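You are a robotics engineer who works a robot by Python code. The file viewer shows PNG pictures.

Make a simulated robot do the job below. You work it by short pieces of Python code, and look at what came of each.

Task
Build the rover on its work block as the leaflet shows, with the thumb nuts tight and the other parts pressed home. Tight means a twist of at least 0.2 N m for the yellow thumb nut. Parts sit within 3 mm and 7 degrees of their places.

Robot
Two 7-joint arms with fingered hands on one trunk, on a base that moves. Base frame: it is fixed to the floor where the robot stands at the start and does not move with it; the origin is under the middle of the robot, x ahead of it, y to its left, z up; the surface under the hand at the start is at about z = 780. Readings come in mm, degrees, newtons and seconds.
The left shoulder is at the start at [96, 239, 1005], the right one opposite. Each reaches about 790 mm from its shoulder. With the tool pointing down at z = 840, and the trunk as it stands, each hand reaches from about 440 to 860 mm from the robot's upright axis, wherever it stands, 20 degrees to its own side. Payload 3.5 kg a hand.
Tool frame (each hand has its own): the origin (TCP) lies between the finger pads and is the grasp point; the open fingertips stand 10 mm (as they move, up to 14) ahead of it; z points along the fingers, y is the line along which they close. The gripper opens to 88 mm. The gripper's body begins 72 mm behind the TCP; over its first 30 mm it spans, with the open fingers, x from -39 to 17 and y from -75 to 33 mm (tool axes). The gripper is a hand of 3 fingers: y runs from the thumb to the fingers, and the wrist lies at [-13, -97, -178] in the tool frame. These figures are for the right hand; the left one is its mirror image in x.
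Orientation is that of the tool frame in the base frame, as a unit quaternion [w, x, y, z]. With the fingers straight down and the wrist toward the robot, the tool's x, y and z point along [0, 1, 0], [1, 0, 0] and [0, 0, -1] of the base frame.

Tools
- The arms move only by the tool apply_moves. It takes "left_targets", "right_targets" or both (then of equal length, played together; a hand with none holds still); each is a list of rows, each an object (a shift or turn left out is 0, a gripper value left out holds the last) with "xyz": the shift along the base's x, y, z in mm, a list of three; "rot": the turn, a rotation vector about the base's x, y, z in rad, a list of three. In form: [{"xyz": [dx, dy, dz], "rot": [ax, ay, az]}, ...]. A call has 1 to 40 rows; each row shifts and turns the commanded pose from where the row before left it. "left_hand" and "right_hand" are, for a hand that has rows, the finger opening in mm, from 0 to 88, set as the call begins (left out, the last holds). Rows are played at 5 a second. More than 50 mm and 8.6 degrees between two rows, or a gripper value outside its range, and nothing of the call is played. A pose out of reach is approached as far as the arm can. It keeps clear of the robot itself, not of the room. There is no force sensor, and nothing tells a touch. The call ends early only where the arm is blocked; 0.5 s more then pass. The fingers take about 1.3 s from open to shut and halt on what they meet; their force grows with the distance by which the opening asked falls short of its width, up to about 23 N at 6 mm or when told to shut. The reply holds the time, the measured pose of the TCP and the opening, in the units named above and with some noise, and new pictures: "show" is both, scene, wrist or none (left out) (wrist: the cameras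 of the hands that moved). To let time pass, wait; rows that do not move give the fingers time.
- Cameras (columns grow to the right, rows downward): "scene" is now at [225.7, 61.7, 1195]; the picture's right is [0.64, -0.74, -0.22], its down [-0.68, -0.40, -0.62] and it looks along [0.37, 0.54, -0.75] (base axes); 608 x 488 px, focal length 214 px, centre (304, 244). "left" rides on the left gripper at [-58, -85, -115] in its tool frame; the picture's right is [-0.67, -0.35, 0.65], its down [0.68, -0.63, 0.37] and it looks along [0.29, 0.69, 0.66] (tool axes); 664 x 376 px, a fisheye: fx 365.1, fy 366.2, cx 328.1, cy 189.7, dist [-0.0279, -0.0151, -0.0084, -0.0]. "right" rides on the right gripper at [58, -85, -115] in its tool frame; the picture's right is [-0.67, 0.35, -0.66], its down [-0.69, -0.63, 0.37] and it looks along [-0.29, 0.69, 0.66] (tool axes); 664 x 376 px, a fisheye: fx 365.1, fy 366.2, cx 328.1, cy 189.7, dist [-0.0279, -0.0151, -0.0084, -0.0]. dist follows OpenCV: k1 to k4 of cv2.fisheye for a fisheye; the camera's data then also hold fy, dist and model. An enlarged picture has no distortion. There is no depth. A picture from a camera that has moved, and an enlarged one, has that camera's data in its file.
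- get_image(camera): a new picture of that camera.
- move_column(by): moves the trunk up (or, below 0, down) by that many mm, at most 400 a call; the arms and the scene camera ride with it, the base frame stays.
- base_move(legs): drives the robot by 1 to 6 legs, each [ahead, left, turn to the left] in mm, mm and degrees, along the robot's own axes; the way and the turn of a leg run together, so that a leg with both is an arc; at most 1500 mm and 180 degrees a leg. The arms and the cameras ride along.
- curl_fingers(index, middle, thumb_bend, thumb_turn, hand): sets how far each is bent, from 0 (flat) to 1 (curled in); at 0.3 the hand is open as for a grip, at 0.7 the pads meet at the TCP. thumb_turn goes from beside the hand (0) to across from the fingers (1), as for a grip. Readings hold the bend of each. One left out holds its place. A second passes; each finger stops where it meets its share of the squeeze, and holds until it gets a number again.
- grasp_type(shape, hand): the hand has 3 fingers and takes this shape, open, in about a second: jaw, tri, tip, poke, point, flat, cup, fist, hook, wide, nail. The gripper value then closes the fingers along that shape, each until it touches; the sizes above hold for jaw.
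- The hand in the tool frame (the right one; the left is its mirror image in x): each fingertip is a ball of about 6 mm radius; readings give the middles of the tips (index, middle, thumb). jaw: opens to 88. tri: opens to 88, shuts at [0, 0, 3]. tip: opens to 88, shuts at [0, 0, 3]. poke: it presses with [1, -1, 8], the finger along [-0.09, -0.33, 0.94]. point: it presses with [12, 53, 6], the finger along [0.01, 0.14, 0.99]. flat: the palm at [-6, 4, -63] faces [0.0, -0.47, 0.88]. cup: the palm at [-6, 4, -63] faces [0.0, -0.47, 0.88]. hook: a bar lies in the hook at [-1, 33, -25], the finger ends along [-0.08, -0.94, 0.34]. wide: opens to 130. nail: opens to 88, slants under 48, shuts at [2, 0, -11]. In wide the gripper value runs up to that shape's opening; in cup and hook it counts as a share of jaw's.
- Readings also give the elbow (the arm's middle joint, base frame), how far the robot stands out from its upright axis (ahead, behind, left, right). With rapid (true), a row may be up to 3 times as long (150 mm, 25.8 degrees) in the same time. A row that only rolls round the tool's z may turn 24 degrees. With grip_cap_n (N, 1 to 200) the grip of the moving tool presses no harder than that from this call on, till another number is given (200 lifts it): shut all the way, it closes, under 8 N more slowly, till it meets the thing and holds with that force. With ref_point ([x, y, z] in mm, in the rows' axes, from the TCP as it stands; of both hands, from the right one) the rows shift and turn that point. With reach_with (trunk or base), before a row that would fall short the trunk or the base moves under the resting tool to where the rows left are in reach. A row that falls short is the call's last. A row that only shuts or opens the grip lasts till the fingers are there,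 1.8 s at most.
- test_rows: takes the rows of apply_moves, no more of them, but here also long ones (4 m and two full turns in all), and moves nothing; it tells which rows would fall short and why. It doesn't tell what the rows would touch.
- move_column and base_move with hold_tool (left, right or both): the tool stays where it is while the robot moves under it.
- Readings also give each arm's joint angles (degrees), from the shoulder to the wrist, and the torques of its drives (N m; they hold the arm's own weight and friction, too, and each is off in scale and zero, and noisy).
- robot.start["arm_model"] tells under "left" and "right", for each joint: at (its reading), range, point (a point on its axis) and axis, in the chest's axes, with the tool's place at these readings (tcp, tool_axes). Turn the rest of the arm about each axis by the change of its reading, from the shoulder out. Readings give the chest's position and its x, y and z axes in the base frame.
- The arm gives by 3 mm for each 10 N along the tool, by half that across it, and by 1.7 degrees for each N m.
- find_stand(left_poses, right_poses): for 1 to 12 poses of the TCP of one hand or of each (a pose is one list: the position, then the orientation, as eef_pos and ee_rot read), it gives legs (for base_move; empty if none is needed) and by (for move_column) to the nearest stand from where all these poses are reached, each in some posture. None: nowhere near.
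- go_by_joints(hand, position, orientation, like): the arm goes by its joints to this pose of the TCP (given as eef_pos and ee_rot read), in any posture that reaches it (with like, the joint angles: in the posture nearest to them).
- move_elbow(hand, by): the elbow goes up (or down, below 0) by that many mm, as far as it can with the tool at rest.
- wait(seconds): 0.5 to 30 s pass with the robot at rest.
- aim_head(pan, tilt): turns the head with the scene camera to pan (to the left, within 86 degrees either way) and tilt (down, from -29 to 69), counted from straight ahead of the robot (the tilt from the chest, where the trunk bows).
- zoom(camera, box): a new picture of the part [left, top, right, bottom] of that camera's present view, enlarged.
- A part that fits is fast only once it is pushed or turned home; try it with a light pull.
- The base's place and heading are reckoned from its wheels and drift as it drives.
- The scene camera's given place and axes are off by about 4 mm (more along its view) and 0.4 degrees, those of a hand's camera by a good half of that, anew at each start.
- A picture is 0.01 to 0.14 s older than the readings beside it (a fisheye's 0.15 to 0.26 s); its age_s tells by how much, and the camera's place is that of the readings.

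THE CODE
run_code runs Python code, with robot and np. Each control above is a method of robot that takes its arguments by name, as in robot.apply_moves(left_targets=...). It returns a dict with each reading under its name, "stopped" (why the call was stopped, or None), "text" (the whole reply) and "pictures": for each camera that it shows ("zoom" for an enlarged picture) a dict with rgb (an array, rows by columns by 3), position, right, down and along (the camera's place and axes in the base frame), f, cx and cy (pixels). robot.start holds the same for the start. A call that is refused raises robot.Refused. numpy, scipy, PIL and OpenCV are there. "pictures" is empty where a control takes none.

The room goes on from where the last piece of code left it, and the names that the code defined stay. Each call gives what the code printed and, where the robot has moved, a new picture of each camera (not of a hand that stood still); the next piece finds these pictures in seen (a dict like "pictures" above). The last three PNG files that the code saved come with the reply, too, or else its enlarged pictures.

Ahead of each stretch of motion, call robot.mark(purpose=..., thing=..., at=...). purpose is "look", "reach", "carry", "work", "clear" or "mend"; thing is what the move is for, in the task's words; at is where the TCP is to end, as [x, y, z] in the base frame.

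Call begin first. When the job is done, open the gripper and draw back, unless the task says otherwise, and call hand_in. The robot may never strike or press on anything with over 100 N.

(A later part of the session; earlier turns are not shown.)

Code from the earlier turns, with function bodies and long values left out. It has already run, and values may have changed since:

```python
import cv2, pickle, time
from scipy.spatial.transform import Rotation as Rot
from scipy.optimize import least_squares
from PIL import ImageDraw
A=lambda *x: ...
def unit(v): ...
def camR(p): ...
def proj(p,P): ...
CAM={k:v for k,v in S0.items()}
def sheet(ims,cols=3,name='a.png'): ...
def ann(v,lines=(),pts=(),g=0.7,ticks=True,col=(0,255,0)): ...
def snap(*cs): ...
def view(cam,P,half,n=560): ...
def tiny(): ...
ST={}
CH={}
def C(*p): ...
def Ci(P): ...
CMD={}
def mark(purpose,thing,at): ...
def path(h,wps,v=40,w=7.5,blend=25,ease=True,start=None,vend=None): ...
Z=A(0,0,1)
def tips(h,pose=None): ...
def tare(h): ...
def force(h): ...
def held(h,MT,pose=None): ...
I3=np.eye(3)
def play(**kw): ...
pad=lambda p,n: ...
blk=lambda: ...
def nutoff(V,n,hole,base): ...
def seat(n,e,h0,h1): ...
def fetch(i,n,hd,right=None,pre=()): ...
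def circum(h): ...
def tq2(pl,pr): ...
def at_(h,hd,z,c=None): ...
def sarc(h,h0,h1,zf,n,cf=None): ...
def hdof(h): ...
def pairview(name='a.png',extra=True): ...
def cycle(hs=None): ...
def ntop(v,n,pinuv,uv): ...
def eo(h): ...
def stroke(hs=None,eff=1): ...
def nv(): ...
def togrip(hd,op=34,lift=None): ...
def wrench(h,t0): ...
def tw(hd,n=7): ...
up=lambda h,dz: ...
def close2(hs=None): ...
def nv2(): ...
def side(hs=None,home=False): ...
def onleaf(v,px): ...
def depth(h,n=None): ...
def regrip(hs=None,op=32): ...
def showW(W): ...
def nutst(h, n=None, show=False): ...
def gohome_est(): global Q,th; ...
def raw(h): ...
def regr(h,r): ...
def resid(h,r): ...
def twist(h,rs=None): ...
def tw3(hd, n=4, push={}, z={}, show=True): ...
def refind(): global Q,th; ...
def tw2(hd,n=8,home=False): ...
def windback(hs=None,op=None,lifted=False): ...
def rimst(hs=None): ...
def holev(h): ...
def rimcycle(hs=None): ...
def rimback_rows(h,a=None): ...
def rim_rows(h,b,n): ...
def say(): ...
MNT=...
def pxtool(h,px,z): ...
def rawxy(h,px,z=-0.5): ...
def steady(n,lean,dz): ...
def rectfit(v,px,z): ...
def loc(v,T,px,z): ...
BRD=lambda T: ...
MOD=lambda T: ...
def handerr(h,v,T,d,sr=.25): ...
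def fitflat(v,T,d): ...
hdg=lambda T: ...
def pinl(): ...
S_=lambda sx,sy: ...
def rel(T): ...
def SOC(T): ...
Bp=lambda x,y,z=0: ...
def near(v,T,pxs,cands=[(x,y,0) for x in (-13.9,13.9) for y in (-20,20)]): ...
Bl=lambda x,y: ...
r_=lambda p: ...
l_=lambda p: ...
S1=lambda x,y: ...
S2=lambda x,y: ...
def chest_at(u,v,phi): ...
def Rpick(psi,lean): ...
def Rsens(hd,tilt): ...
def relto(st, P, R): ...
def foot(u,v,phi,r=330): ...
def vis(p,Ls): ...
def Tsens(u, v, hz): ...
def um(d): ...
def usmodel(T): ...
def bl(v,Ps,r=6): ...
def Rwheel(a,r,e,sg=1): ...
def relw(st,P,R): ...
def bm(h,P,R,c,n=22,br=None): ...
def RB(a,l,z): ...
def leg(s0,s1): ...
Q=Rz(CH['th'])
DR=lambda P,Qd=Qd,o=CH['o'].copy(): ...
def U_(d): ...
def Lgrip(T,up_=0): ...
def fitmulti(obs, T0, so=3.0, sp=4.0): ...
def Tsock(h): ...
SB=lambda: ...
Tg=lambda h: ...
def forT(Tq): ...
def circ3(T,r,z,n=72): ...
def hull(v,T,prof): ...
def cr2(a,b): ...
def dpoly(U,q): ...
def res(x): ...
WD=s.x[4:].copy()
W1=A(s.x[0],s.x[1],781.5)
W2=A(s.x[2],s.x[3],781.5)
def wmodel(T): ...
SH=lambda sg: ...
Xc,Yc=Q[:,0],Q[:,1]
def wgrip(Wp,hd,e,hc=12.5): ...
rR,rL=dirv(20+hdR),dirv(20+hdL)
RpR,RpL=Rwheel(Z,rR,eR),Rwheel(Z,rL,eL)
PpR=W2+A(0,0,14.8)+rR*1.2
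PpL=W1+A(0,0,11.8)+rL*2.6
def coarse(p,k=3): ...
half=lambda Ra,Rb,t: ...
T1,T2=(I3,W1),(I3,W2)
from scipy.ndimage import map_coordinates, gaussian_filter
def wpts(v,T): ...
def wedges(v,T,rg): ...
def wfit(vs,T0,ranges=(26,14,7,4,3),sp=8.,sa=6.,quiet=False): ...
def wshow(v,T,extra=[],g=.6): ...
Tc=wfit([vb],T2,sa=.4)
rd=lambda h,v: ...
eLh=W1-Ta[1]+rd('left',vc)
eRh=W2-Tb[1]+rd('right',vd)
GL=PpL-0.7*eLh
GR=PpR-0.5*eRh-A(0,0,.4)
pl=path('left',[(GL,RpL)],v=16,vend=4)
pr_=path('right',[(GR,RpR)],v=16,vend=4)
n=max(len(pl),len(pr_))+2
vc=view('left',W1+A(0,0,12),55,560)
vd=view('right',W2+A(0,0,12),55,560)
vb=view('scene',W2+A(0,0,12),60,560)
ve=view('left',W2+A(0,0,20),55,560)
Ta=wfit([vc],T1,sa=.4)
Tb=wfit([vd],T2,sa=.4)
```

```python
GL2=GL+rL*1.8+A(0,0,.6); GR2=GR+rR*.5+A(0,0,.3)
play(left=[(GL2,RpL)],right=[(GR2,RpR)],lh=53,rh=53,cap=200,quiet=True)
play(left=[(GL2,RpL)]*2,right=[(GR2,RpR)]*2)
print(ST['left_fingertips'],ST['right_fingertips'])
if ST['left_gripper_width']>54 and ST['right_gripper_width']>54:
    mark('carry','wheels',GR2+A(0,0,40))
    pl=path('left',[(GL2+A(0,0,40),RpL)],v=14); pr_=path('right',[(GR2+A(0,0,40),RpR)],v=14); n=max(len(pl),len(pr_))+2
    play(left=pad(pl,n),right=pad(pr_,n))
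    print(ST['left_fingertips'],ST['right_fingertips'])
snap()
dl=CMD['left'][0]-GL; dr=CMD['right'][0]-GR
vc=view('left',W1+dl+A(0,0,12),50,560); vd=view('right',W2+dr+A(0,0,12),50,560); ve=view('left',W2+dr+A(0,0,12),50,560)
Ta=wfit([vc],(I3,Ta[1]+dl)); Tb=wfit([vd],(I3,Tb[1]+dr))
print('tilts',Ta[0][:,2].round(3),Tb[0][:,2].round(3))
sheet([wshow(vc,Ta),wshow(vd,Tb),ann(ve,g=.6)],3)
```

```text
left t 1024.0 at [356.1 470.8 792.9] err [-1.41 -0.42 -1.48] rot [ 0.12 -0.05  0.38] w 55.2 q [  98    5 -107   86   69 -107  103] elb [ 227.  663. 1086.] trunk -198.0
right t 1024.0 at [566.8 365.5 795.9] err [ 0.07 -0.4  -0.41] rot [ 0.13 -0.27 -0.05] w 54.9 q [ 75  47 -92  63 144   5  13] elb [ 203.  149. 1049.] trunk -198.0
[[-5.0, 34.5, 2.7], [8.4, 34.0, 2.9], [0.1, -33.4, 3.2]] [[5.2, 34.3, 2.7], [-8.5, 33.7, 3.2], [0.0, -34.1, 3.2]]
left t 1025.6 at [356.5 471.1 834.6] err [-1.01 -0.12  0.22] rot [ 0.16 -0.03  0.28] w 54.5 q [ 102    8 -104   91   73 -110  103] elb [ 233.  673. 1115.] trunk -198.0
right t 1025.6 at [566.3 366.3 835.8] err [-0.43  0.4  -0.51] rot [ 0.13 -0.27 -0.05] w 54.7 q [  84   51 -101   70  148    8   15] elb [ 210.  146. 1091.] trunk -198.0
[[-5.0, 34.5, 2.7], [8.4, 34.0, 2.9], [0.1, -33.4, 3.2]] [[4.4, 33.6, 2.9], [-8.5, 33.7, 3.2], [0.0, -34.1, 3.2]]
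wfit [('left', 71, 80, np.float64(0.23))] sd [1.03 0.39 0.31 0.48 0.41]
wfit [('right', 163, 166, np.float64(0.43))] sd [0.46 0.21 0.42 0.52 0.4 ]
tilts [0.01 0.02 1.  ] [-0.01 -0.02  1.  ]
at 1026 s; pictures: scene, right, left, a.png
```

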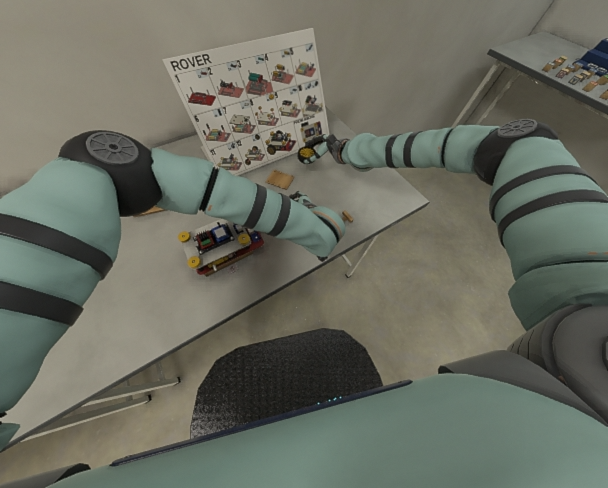

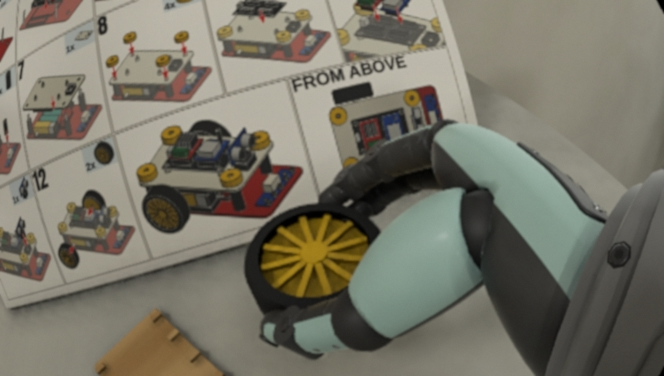

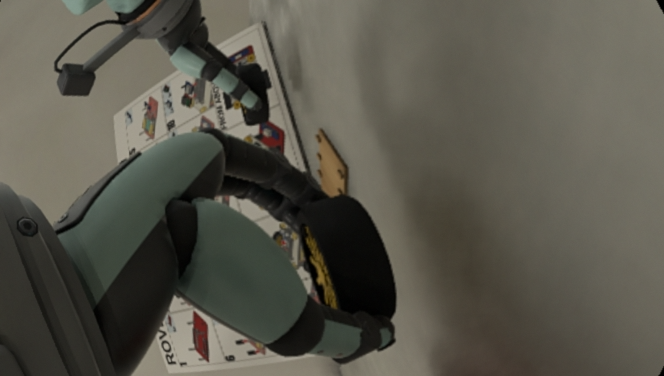

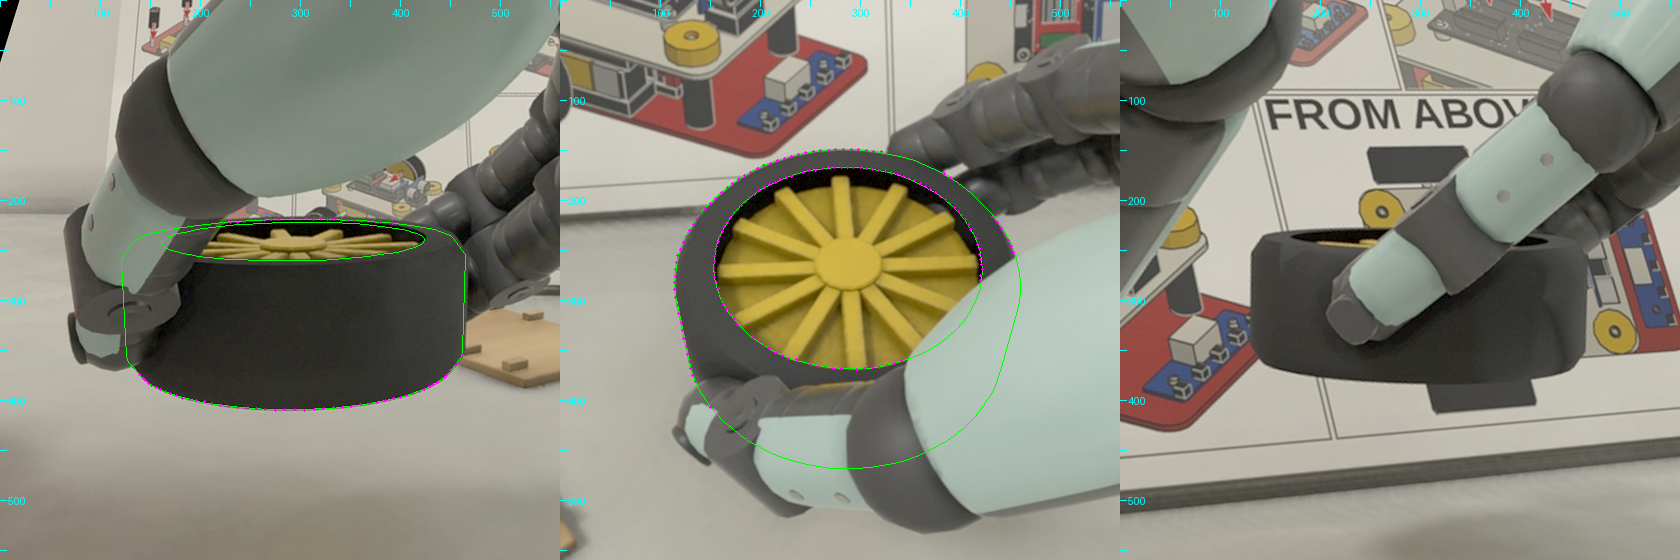

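```python
def wframe(a,r): a=unit(a); r=unit(r-a*(a@r)); return np.stack([r,np.cross(a,r),a],1)
MW={}
for h,v,T,r in (('left',vc,Ta,rL),('right',vd,Tb,rR)):
    R=CMD[h][1]; P=CMD[h][0]+rd(h,v); Rw=wframe(T[0][:,2]+Z*.5,r); MW[h]=(R.T@Rw,R.T@(T[1]-P)); print(h,MW[h][1].round(1))
SG={'left':1,'right':-1}; SHX={'left':A(-28.8,11.7),'right':A(-28.8,11.7)}
def Twh(h,y): return (wframe(SG[h]*Q[:,1],Z),C(SHX[h][0],SG[h]*y,SHX[h][1]))
def forW(h,T): R=T[0]@MW[h][0].T; return (T[1]-R@MW[h][1],R)
mL,mR=forW('left',Twh('left',69)),forW('right',Twh('right',69))
wl_=[(C(150,55,85),half(RpL,mL[1],.4)),(C(15,112,65),mL[1]),(mL[0]+Yc*18,mL[1]),mL]
wr_=[(CMD['right'][0]+A(0,0,25)-Yc*40,RpR),(C(220,-30,75),half(RpR,mR[1],.45)),(C(25,-108,50),mR[1]),(mR[0]-Yc*14,mR[1]),mR]
p2l=path('left',wl_,v=32,w=7,blend=45,vend=5); p2r=path('right',wr_,v=36,w=7.5,blend=45,vend=5); n=max(len(p2l),len(p2r)); print(len(p2l),len(p2r))
print(tq2(p2l,p2r))
def boxd(P,lo,hi): c=(P-CH['o'])@Q; return np.linalg.norm(np.maximum(np.maximum(A(lo)-c,c-A(hi)),0),axis=-1).min()
def clear(h,P,R):
    sx=1 if h=='right' else -1; T=(R@MW[h][0],P+R@MW[h][1])
    pts=np.vstack([circ3(T,30,0,24),circ3(T,30,22,24),P+A([(x*sx,y,z) for x in (-39,17) for y in (-75,33) for z in (-72,-102)]+[(x*sx,y,z) for x in (-22,18) for y in (-52,55) for z in (-25,-45)]+[((58+a)*sx,-85+b,-115+c) for a in (-22,22) for b in (-22,22) for c in (-22,22)])@R.T])
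    return int(min(boxd(pts,(-71,-50,-30),(103,50,47)),boxd(pts,(-35,-25,0),(70,25,73)))),int(pts[:,2].min()-781.5)
print([clear('left',*p) for p in p2l]); print([clear('right',*p) for p in p2r])
print([int(np.linalg.norm(a[0]-b[0])) for a,b in zip(pad(p2l,n),pad(p2r,n))]); tiny()
```

```text
left [-6.6  0.7 10. ]
right [-11.8   0.4   9.6]
20 27
every row is in reach
[(41, 43), (39, 47), (39, 54), (34, 62), (28, 70), (24, 78), (20, 81), (19, 79), (21, 75), (24, 72), (28, 69), (33, 66), (39, 64), (45, 62), (46, 53), (42, 33), (38, 17), (31, 11), (23, 11), (18, 11)]
[(229, 44), (229, 53), (224, 63), (205, 64), (187, 65), (170, 65), (154, 66), (139, 67), (124, 68), (109, 69), (94, 70), (78, 70), (59, 67), (41, 65), (24, 62), (11, 60), (1, 58), (7, 56), (15, 54), (24, 52), (33, 51), (39, 44), (37, 29), (34, 17), (30, 12), (23, 11), (19, 11)]
[227, 217, 201, 181, 163, 151, 147, 149, 158, 169, 182, 193, 202, 211, 218, 223, 225, 218, 207, 200, 198, 194, 185, 180, 176, 169, 164]
at 1026 s; pictures: scene, a.png
```

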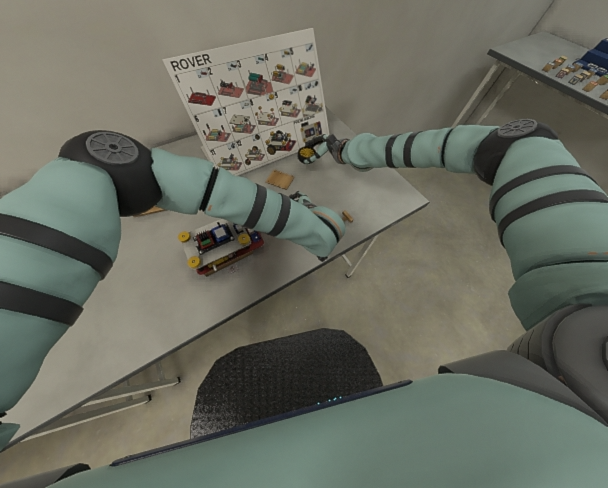

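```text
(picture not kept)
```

```python
wr_=[(CMD['right'][0]+A(0,0,25)-Yc*40,RpR),(C(215,-55,90),half(RpR,mR[1],.5)),(C(35,-112,78),mR[1]),(mR[0]-Yc*14,mR[1]),mR]
wl_=[(C(158,60,92),half(RpL,mL[1],.4)),(C(15,112,68),mL[1]),(mL[0]+Yc*16,mL[1]),mL]
p2l=path('left',wl_,v=28,w=6.5,blend=45,vend=5); p2r=path('right',wr_,v=36,w=7.5,blend=45,vend=5); n=max(len(p2l),len(p2r)); print(len(p2l),len(p2r))
t=tq2(p2l,p2r); print(t)
cl=[clear('left',*p)[0] for p in p2l]; cr=[clear('right',*p)[0] for p in p2r]; print(cl,cr)
if t.startswith('every') and min(cl+cr)>=15:
    mark('carry','wheels',mR[0])
    play(left=pad(p2l,n+2),right=pad(p2r,n+2))
    snap()
    va=view('scene',C(-15,0,20),115,800); vc=view('left',C(-20,45,25),80,800); vd=view('right',C(-20,-55,20),70,800)
    TL,TR=held('left',MW['left']),held('right',MW['right'])
    sheet([ann(va,wmodel(TL)+wmodel(TR),g=.6)],1); sheet([ann(vc,wmodel(TL),g=.6),ann(vd,wmodel(TR),g=.6)],2,'b.png')
else: tiny()
```

```text
21 28
every row is in reach
[41, 41, 41, 38, 35, 33, 30, 27, 27, 29, 31, 34, 38, 43, 46, 46, 42, 37, 31, 23, 18] [229, 229, 224, 206, 189, 173, 159, 145, 132, 119, 106, 92, 77, 61, 47, 31, 22, 25, 30, 35, 41, 43, 41, 36, 34, 29, 23, 19]
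left t 1032.8 at [367.5 701.4 826.1] err [-0.46 -0.5   0.43] rot [ 0.25  0.34 -0.09] w 54.6 q [  60   40  -41   56  149 -111   -3] elb [177. 899. 988.] trunk -198.0
right t 1032.8 at [213.2 645.4 821.7] err [ 0.48 -0.97 -1.12] rot [-0.47  0.2   0.04] w 55.1 q [ 125   10 -128  120  156   51 -106] elb [ 216.  402. 1222.] trunk -198.0
at 1033 s; pictures: scene, right, left, a.png, b.png
```

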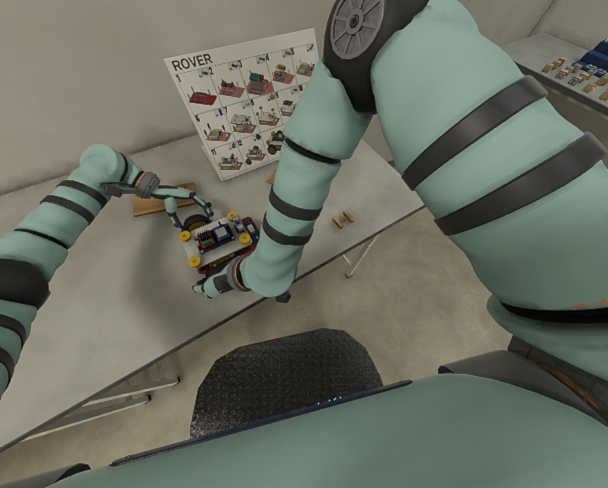

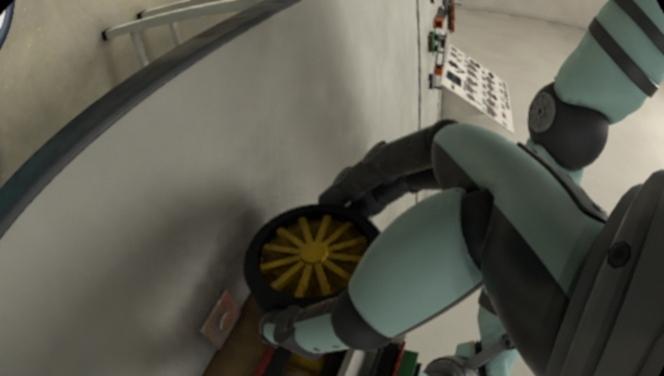

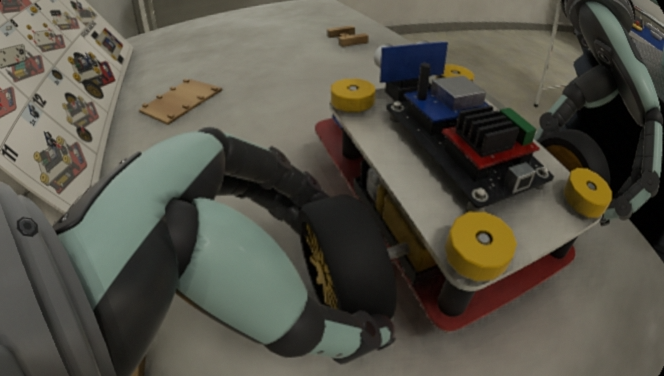

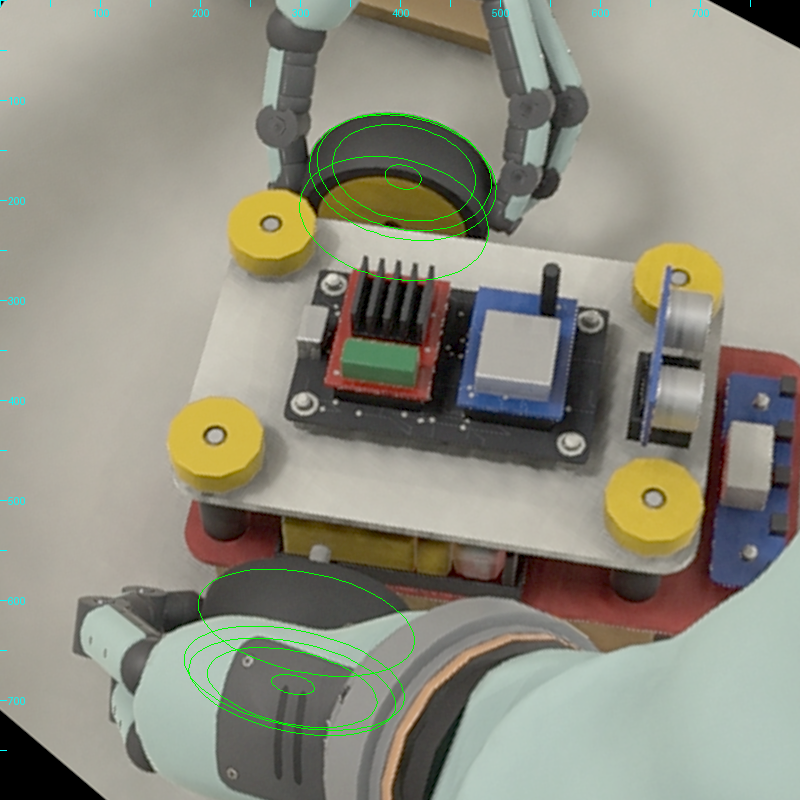

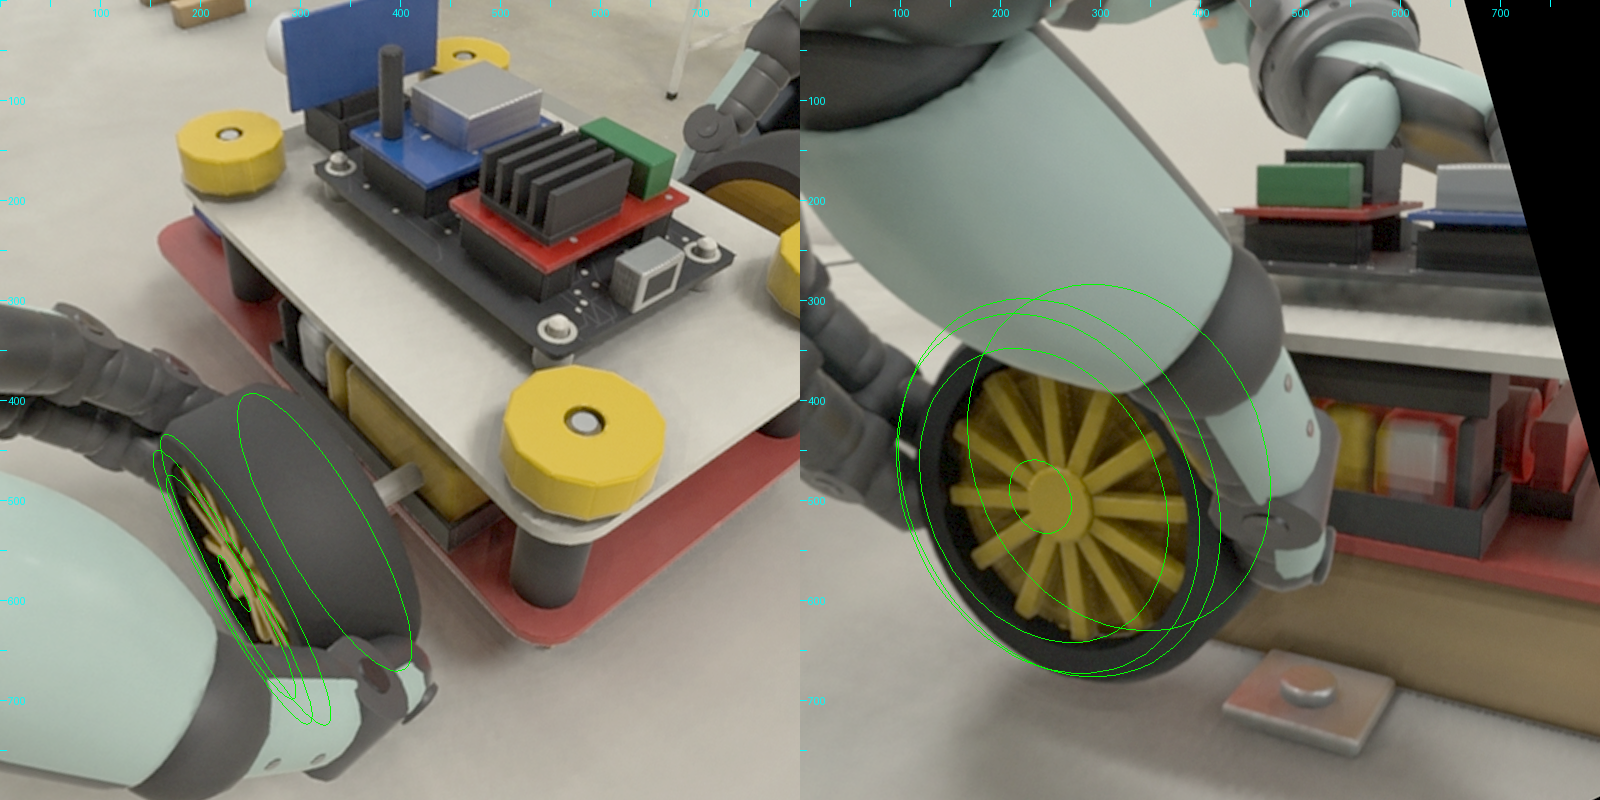

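```python
vc=view('left',C(-15,5,30),112,1000); vd=view('right',C(5,-55,15),80,700)
sheet([ann(vc,g=.6)],1); sheet([ann(vd,g=.55)],1,'b.png')
print(CAM['left']['R0'],vc['R0'])
```

```text
[[-1.    0.04  0.  ]
 [ 0.02  0.69 -0.73]
 [-0.03 -0.73 -0.69]] [[-1.    0.04  0.  ]
 [ 0.02  0.69 -0.73]
 [-0.03 -0.73 -0.69]]
at 1033 s; pictures: a.png, b.png
```

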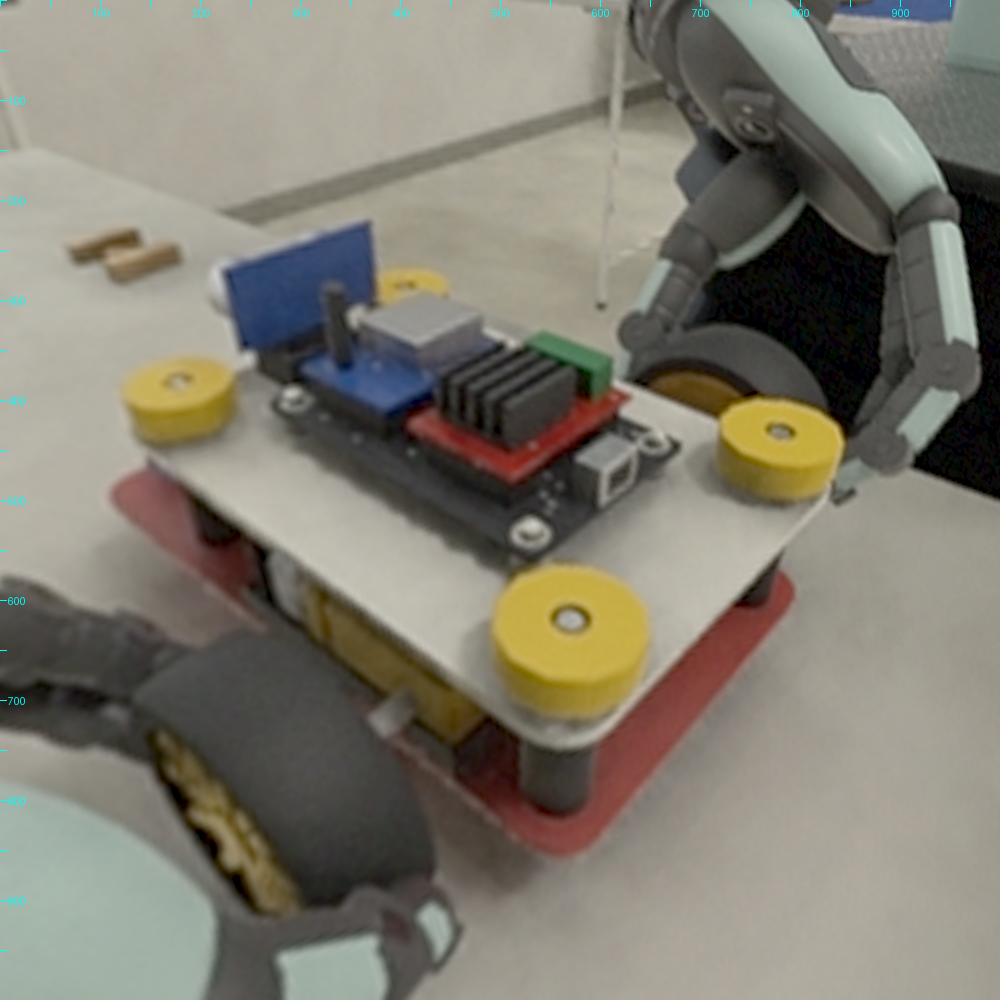

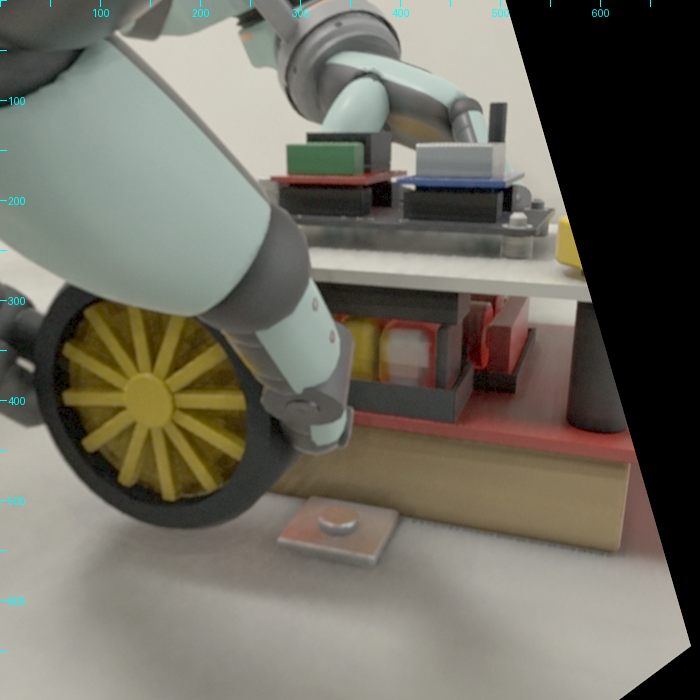

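```python
LM=[S_(-1,1),S_(1,1),S_(-1,-1),S_(1,-1),(-28.8,54,11.7)]
vl_=[view('left',C(*p),12,300) for p in LM]; vs_=[view('scene',C(*p),12,300) for p in LM[:4]+[(-28.8,-54,11.7)]]
sheet([ann(v,g=.7) for v in vl_+vs_],5)
```

```text
at 1033 s; pictures: a.png
```

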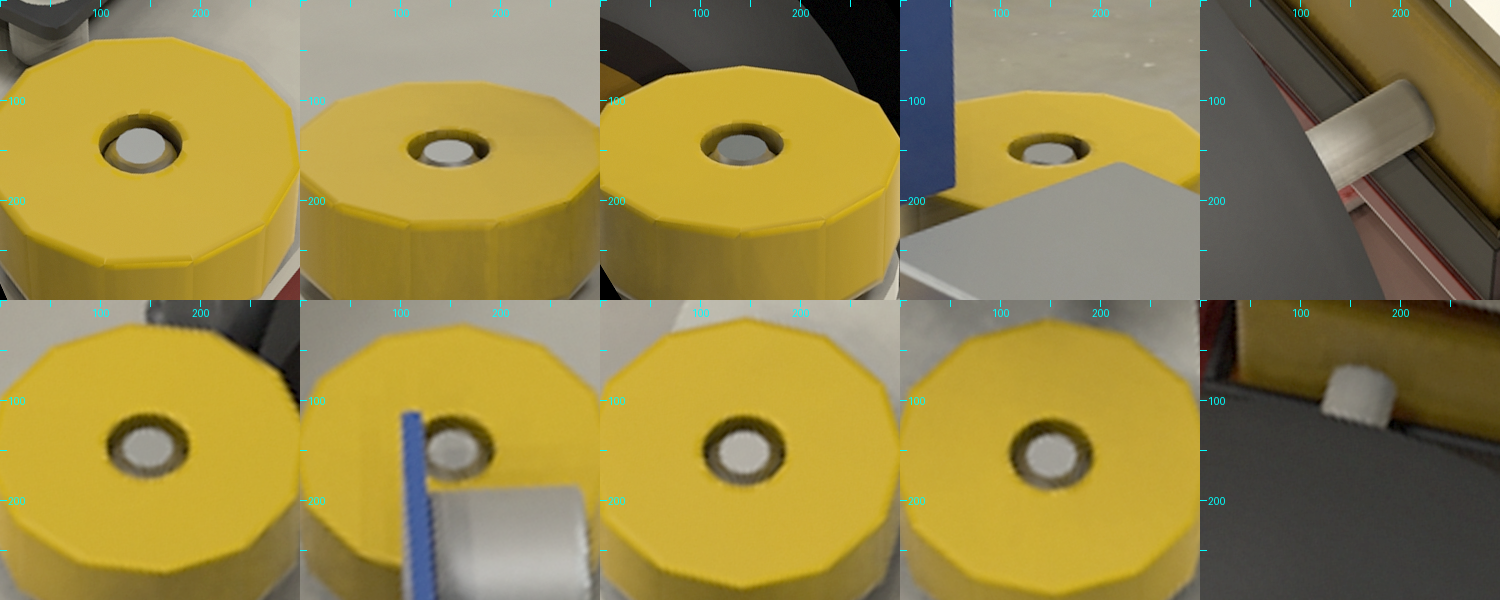

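```python
FIX={}
def setpose(v,pos,Rc): w={k:x for k,x in v.items()}; w['position']=pos; w['right'],w['down'],w['along']=(Rc@v['Rv']).T; return w
def pnpm(obs,sp=2.5,sr=.35,px=2.5):
    v0=obs[0][0]; p0=v0['position']; R0_=camR(v0)@v0['Rv'].T
    pose=lambda x:(p0+x[:3],Rot.from_rotvec(np.radians(x[3:])).as_matrix()@R0_)
    res=lambda x:np.concatenate([(proj(setpose(v,*pose(x)),A([C(*p) for p in d]))-A(list(d.values()))) for v,d in obs])
    s=least_squares(lambda x:np.r_[res(x).ravel()/px,x[:3]/sp,x[3:]/sr],np.zeros(6)); FIX[v0['cam']]=pose(s.x); print('pnpm',v0['cam'],s.x.round(2),np.linalg.norm(res(s.x),axis=1).round(1))
def viewf(cam,P,half,n=560):
    v=view(cam,P,half,n); return setpose(v,*FIX[cam]) if cam in FIX else v
pnpm([(v,{p:q}) for v,p,q in zip(vl_,LM,[(140,146),(148,152),(142,148),(149,153)])])
pnpm([(v,{p:q}) for v,p,q in zip(vs_,LM,[(148,147),(152,150),(144,152),(151,155)])],sp=1.5,sr=.1)
FIX.pop('right',None)
def wrel(h,T):
    a=T[0][:,2]@Q*SG[h]; c=Ci(T[1]); print(h,'inner face centre',c.round(2),'axis tilt (X,Z) deg',np.degrees(a[[0,2]]*SG[h]).round(1)); return c
cL=TL[1]+TL[0][:,2]*11; cR=TR[1]+TR[0][:,2]*11
a1,a2=viewf('scene',cL,42),viewf('left',cL,42); b1,b2,b3=viewf('scene',cR,42),viewf('left',cR,42),viewf('right',cR,42)
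TL1=wfit([a1,a2],TL,sp=4,sa=3); wrel('left',TL1)
TR3=wfit([b3],TR,sp=4,sa=3); wrel('right',TR3)
TR1=wfit([b1,b2],(TR3[0],TR[1]),sp=4,sa=.6); wrel('right',TR1)
shv=setpose(vl_[4],*FIX['left']); shs=setpose(vs_[4],*FIX['scene'])
SH2=lambda sg:[[C(-28.8+2.7*np.cos(a),sg*y,11.7+2.7*np.sin(a)) for a in np.linspace(0,6.284,20)] for y in (47,54,61.5)]
sheet([wshow(a1,TL1,[circ3(TL1,2.8,0)]),wshow(a2,TL1),ann(shv,SH2(1)),wshow(b1,TR1,SH2(-1)),wshow(b2,TR1),wshow(b3,TR3)],3)
```

```text
pnpm left [-0.81  1.38 -0.14 -0.24 -0.15  0.17] [0.7 1.2 0.5 1.5]
pnpm scene [ 1.29  0.4  -1.27 -0.03  0.01  0.05] [2.1 0.9 1.7 1.5]
wfit [('scene', 99, 110, np.float64(0.59)), ('left', 28, 41, np.float64(0.7))] sd [0.15 0.13 0.27 0.43 0.44]
left inner face centre [-29.    67.84  12.9 ] axis tilt (X,Z) deg [-0.3 -1.7]
wfit [('right', 124, 135, np.float64(0.58))] sd [0.27 0.54 0.3  0.46 0.47]
right inner face centre [-26.68 -67.19  10.14] axis tilt (X,Z) deg [-0.1 -0. ]
wfit [('scene', 17, 18, np.float64(0.7)), ('left', 32, 33, np.float64(0.35))] sd [0.23 0.17 0.14 0.47 0.5 ]
right inner face centre [-26.92 -66.7   12.3 ] axis tilt (X,Z) deg [-0.2  0. ]
at 1033 s; pictures: a.png
```

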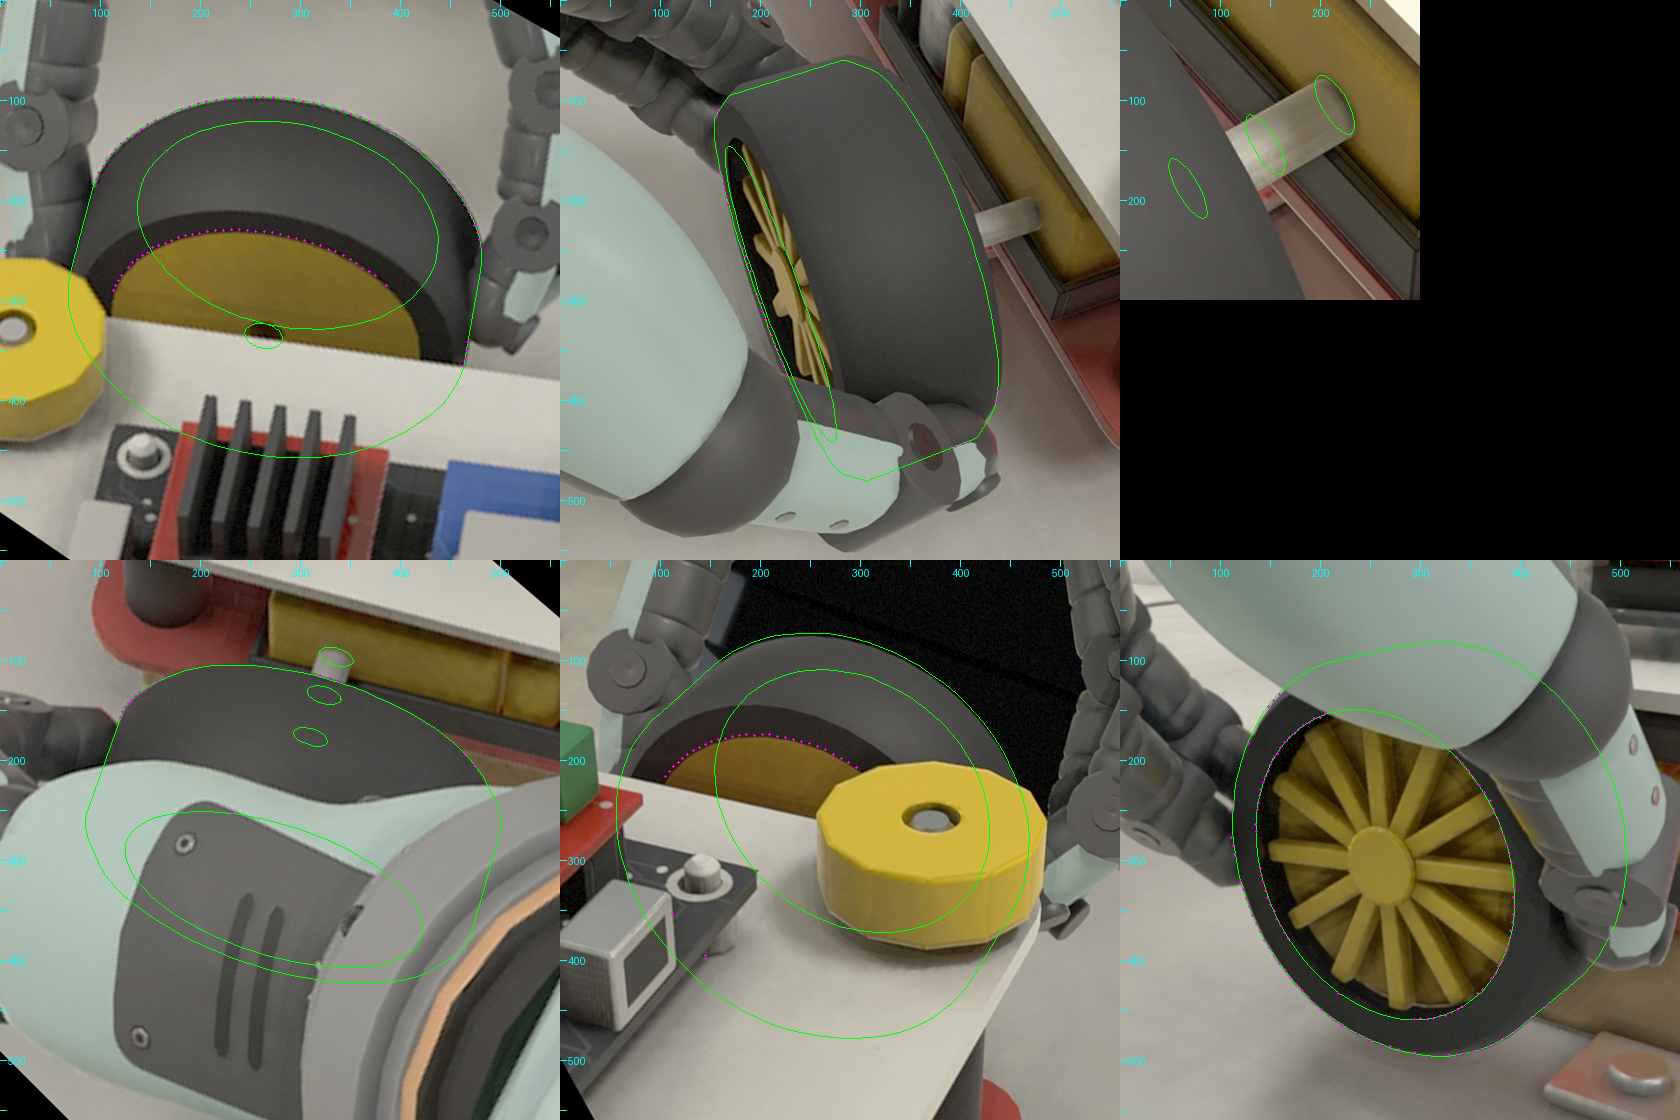

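```python
def wedges(v,T,rg):
    if 'sq' not in v: v['sq']=gaussian_filter(np.sqrt(v['rgb'].astype(float)/255),(1,1,0))*255
    M,N,K=wpts(v,T); U=proj(v,M@T[0].T+T[1]); s=np.arange(-rg-3,rg+3.01,.5); S=U[:,None]+s[None,:,None]*N[:,None]
    Cc=np.stack([map_coordinates(v['sq'][...,k],[S[...,1]-.5,S[...,0]-.5],order=1,mode='constant',cval=np.nan) for k in range(3)],-1)
    Lm=Cc.mean(2); Ye=(Cc[...,0]+Cc[...,1])/2-Cc[...,2]; sat=Cc.max(2)-Cc.min(2)
    dC=np.linalg.norm(Cc[:,8:-4]-Cc[:,4:-8],axis=2)/1.73; dL=Lm[:,8:-4]-Lm[:,4:-8]; dY=Ye[:,8:-4]-Ye[:,4:-8]
    Lin,Lout,Yin,Yout=Lm[:,:-12],Lm[:,12:],Ye[:,:-12],Ye[:,12:]
    s0=np.where((Lin<165)&(Lin>70)&(sat[:,:-12]<13)&((Lout>Lin+20)|(Lout<60)|(sat[:,12:]>22)),dC,0)
    s1=np.where((Lout<160)&(np.abs(Yout)<14),np.maximum(np.where(Yin>25,-dY,0),np.where(Lin<Lout-14,dL,0)),0)
    sc=np.nan_to_num(np.where(K[:,None]==0,s0,s1)); i=sc.argmax(1); ok=(sc.max(1)>9)&(i>0)&(i<sc.shape[1]-1)
    return M[ok],(U+s[6:-6][i][:,None]*N)[ok],N[ok]
TL1=wfit([a1,a2],TL1,ranges=(7,4,3),sp=4,sa=3); wrel('left',TL1)
TR1=wfit([b1,b2],(TR3[0],TR1[1]),ranges=(7,4,3),sp=4,sa=.6); wrel('right',TR1)
SHX={'left':A(-28.9,11.7),'right':A(-29.1,11.7)}
def setMW(h,T): P,R=CMD[h]; MW[h]=(R.T@wframe(T[0][:,2],Z),R.T@(T[1]-P))
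setMW('left',TL1); setMW('right',TR1)
gl,gr=forW('left',Twh('left',63.2)),forW('right',Twh('right',63.2))
print(Ci(gl[0])-Ci(CMD['left'][0]),Ci(gr[0])-Ci(CMD['right'][0]))
pl=path('left',[gl],v=2.5,w=1,ease=False); pr_=path('right',[gr],v=2.5,w=1,ease=False); n=max(len(pl),len(pr_))+2
mark('carry','wheels',gr[0])
play(left=pad(pl,n),right=pad(pr_,n))
snap(); FIX.clear()
vl_=[view('left',C(*p),12,300) for p in LM[:4]]; vs_=[view('scene',C(*p),12,300) for p in LM[:4]]
sheet([ann(v,g=.7) for v in vl_+vs_],4)
```

```text
wfit [('scene', 99, 119, np.float64(0.66)), ('left', 32, 46, np.float64(0.94))] sd [0.18 0.15 0.27 0.44 0.47]
left inner face centre [-28.67  67.88  13.11] axis tilt (X,Z) deg [-0.6 -0.7]
wfit [('scene', 34, 43, np.float64(0.74)), ('left', 57, 73, np.float64(0.69))] sd [0.18 0.17 0.15 0.48 0.49]
right inner face centre [-26.86 -66.37  12.18] axis tilt (X,Z) deg [-0.3 -0.2]
[-0.1  -4.69 -1.26] [-2.14  3.16 -0.41]
left t 1034.1 at [363.9 700.8 825. ] err [0.4  0.36 0.59] rot [ 0.25  0.1  -0.26] w 53.6 q [  59   41  -40   58  148 -110   -4] elb [172. 903. 985.] trunk -198.0
right t 1034.1 at [214.6 648.7 821.4] err [-0.39 -0.73 -1.01] rot [-0.39 -0.01 -0.27] w 54.4 q [ 125    9 -128  119  156   50 -106] elb [ 215.  400. 1224.] trunk -198.0
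at 1034 s; pictures: scene, right, left, a.png
```

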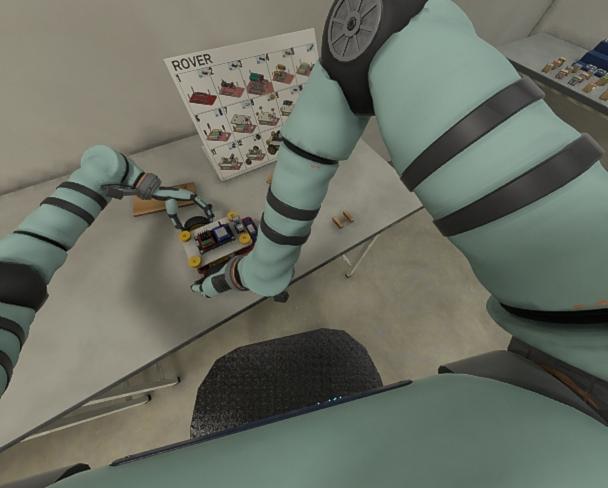

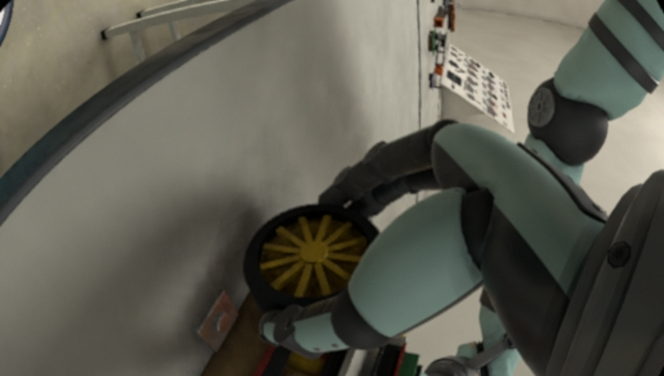

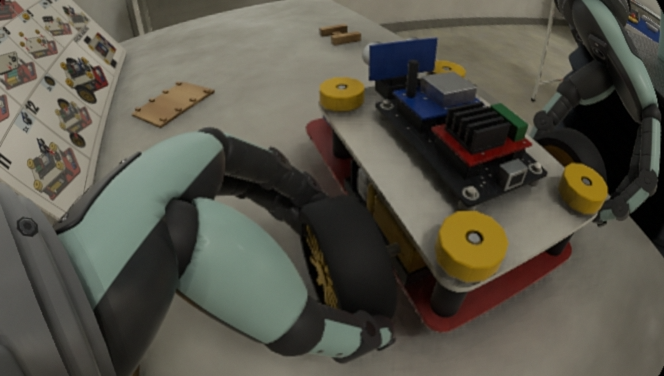

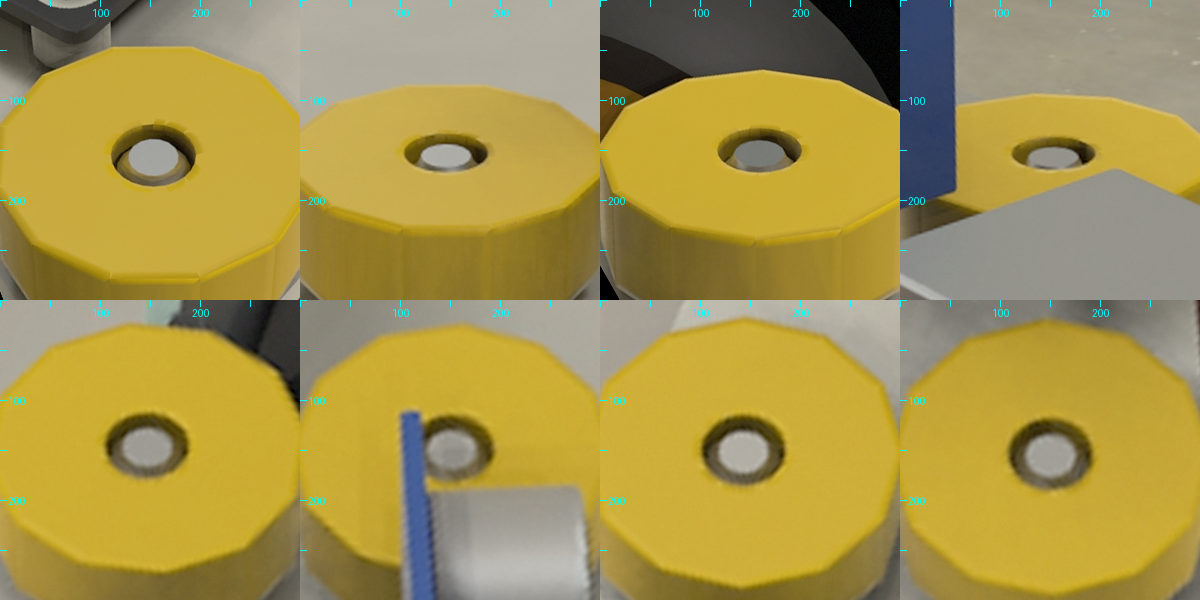

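```python
def studpx(v):
    # middle of the light stud top inside the nut's dark bore
    im=gaussian_filter(v['rgb'].astype(float),(1,1,0)); sat=(im[...,0]-im[...,2])/(im[...,0]+1); Lm=im.mean(2)
    from scipy.ndimage import label,binary_opening,center_of_mass
    yy,xx=np.mgrid[:300,:300]; m=binary_opening((sat<.16)&(Lm>50)&(np.hypot(xx-150,yy-150)<110),iterations=5); lb,k=label(m); c=[center_of_mass(lb==i+1) for i in range(k)]
    c=min(c,key=lambda q:np.hypot(q[0]-150,q[1]-150)); return (c[1]+.5,c[0]+.5)
pnpm([(v,{p:q}) for v,p,q in zip(vl_,LM,[(153,157),(146,156),(160,153),(153,158)])])
pnpm([(v,{p:q}) for v,p,q in zip(vs_,LM,[(147,147),(151,150),(143,152),(150,155)])],sp=1.5,sr=.1)
def both():
    global TL1,TR1,TR3,a1,a2,b1,b2,b3
    TL,TR=held('left',MW['left']),held('right',MW['right'])
    cL=TL[1]+TL[0][:,2]*11; cR=TR[1]+TR[0][:,2]*11
    a1,a2=viewf('scene',cL,42),viewf('left',cL,42); b1,b2,b3=viewf('scene',cR,42),viewf('left',cR,42),viewf('right',cR,42)
    TL1=wfit([a1,a2],TL,ranges=(12,7,4,3),sp=3,sa=1.5); wrel('left',TL1)
    TR3=wfit([b3],TR,sp=4,sa=3); wrel('right',TR3)
    TR1=wfit([b1,b2],(TR3[0],TR[1]),ranges=(12,7,4,3),sp=3,sa=.6); wrel('right',TR1)
    sheet([wshow(a1,TL1),wshow(a2,TL1,SH2(1)),wshow(b1,TR1,SH2(-1)),wshow(b2,TR1)],2)
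both()
```

```text
pnpm left [-0.63 -0.73 -0.95 -0.27  0.02  0.1 ] [0.6 0.7 0.6 0.9]
pnpm scene [ 1.31  0.34 -1.27 -0.03  0.01  0.04] [2.1 1.  1.8 1.4]
wfit [('scene', 81, 109, np.float64(0.7)), ('left', 59, 67, np.float64(0.56))] sd [0.07 0.13 0.13 0.25 0.23]
left inner face centre [-29.25  62.9   12.52] axis tilt (X,Z) deg [0.3 1. ]
wfit [('right', 129, 137, np.float64(0.6))] sd [0.24 0.51 0.26 0.47 0.53]
right inner face centre [-29.86 -64.55   8.35] axis tilt (X,Z) deg [-0.2  1.3]
wfit [('scene', 52, 61, np.float64(0.68)), ('left', 33, 43, np.float64(0.34))] sd [0.16 0.17 0.15 0.46 0.47]
right inner face centre [-29.66 -63.58  10.83] axis tilt (X,Z) deg [-0.4  1.1]
at 1034 s; pictures: a.png
```

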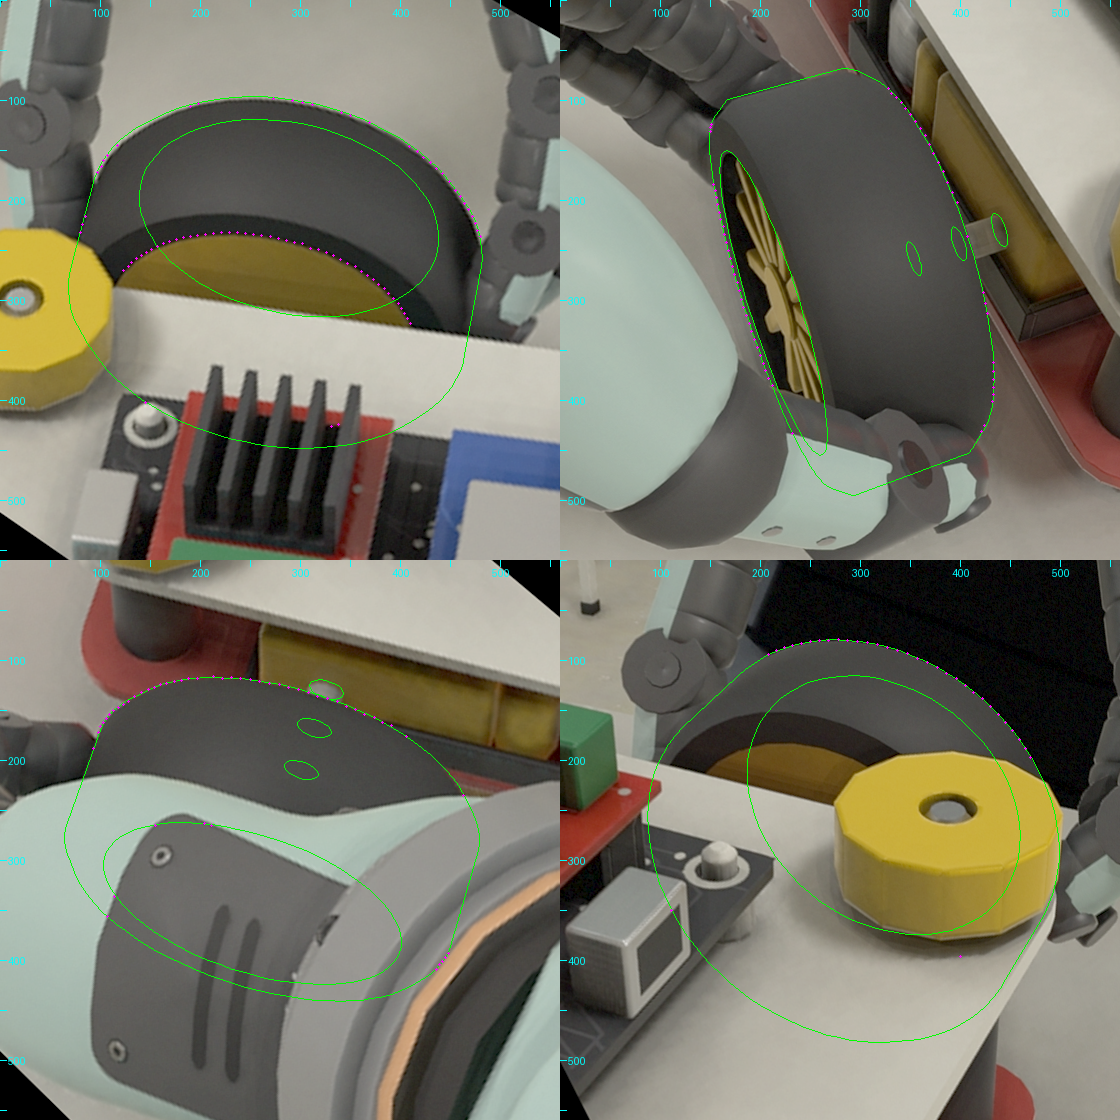

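```python
tare('left'); tare('right')
Pl,Rl=CMD['left']; Pr,Rr=CMD['right']
l1=Pl+Q@A(.3,-.3,-.7); r1=Pr+Q@A(.45,1.0,.55)
pl=[(l1-Yc*d,Rl) for d in (0,1.2,2.5,4,5.5)]; pr_=[(r1+Yc*d,Rr) for d in (0,1.2,2.5,4,5.5)]
mark('work','wheels',r1+Yc*10)
play(left=pad(pl,7),right=pad(pr_,7))
force('left'); force('right')
snap(); FIX.clear()
vs_=[view('scene',C(*p),12,300) for p in LM[:4]]; vl_=[view('left',C(*p),12,300) for p in LM[:4]]
print([np.round(studpx(v),1).tolist() for v in vs_],[np.round(studpx(v),1).tolist() for v in vl_])
va=view('scene',C(-15,0,20),105,700); vc=view('left',C(-25,45,20),55,700)
sheet([ann(va,g=.6),ann(vc,g=.6)],2)
```

```text
left t 1036.0 at [357.9 698.9 824.6] err [-0.22  0.66  0.89] rot [ 0.25  0.1  -0.26] w 54.3 q [  58   42  -40   61  148 -109   -3] elb [172. 909. 985.] trunk -198.0
right t 1036.0 at [222.  651.1 822.7] err [ 0.73 -0.06 -0.26] rot [-0.39 -0.01 -0.27] w 54.7 q [ 125   10 -128  118  156   49 -105] elb [ 219.  400. 1222.] trunk -198.0
  push(chassis axes) [ 0.1 -1.1 -0.1] moved [-0.15 -5.6  -0.86] asked [ 0.3 -5.8 -0.7] tips [[-4.4, 33.4, 3.1], [8.4, 34.0, 2.9], [0.4, -34.1, 1.6]]
  push(chassis axes) [-0.5  0.1  0.5] moved [0.34 6.31 1.03] asked [0.45 6.5  0.55] tips [[4.5, 34.2, 3.4], [-9.2, 33.4, 3.6], [-0.5, -33.2, 2.4]]
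[[147.4, 147.2], [157.0, 202.3], [143.8, 151.9], [151.0, 155.8]] [[158.5, 150.1], [164.3, 158.9], [159.6, 152.2], [167.0, 158.9]]
at 1036 s; pictures: scene, right, left, a.png
```

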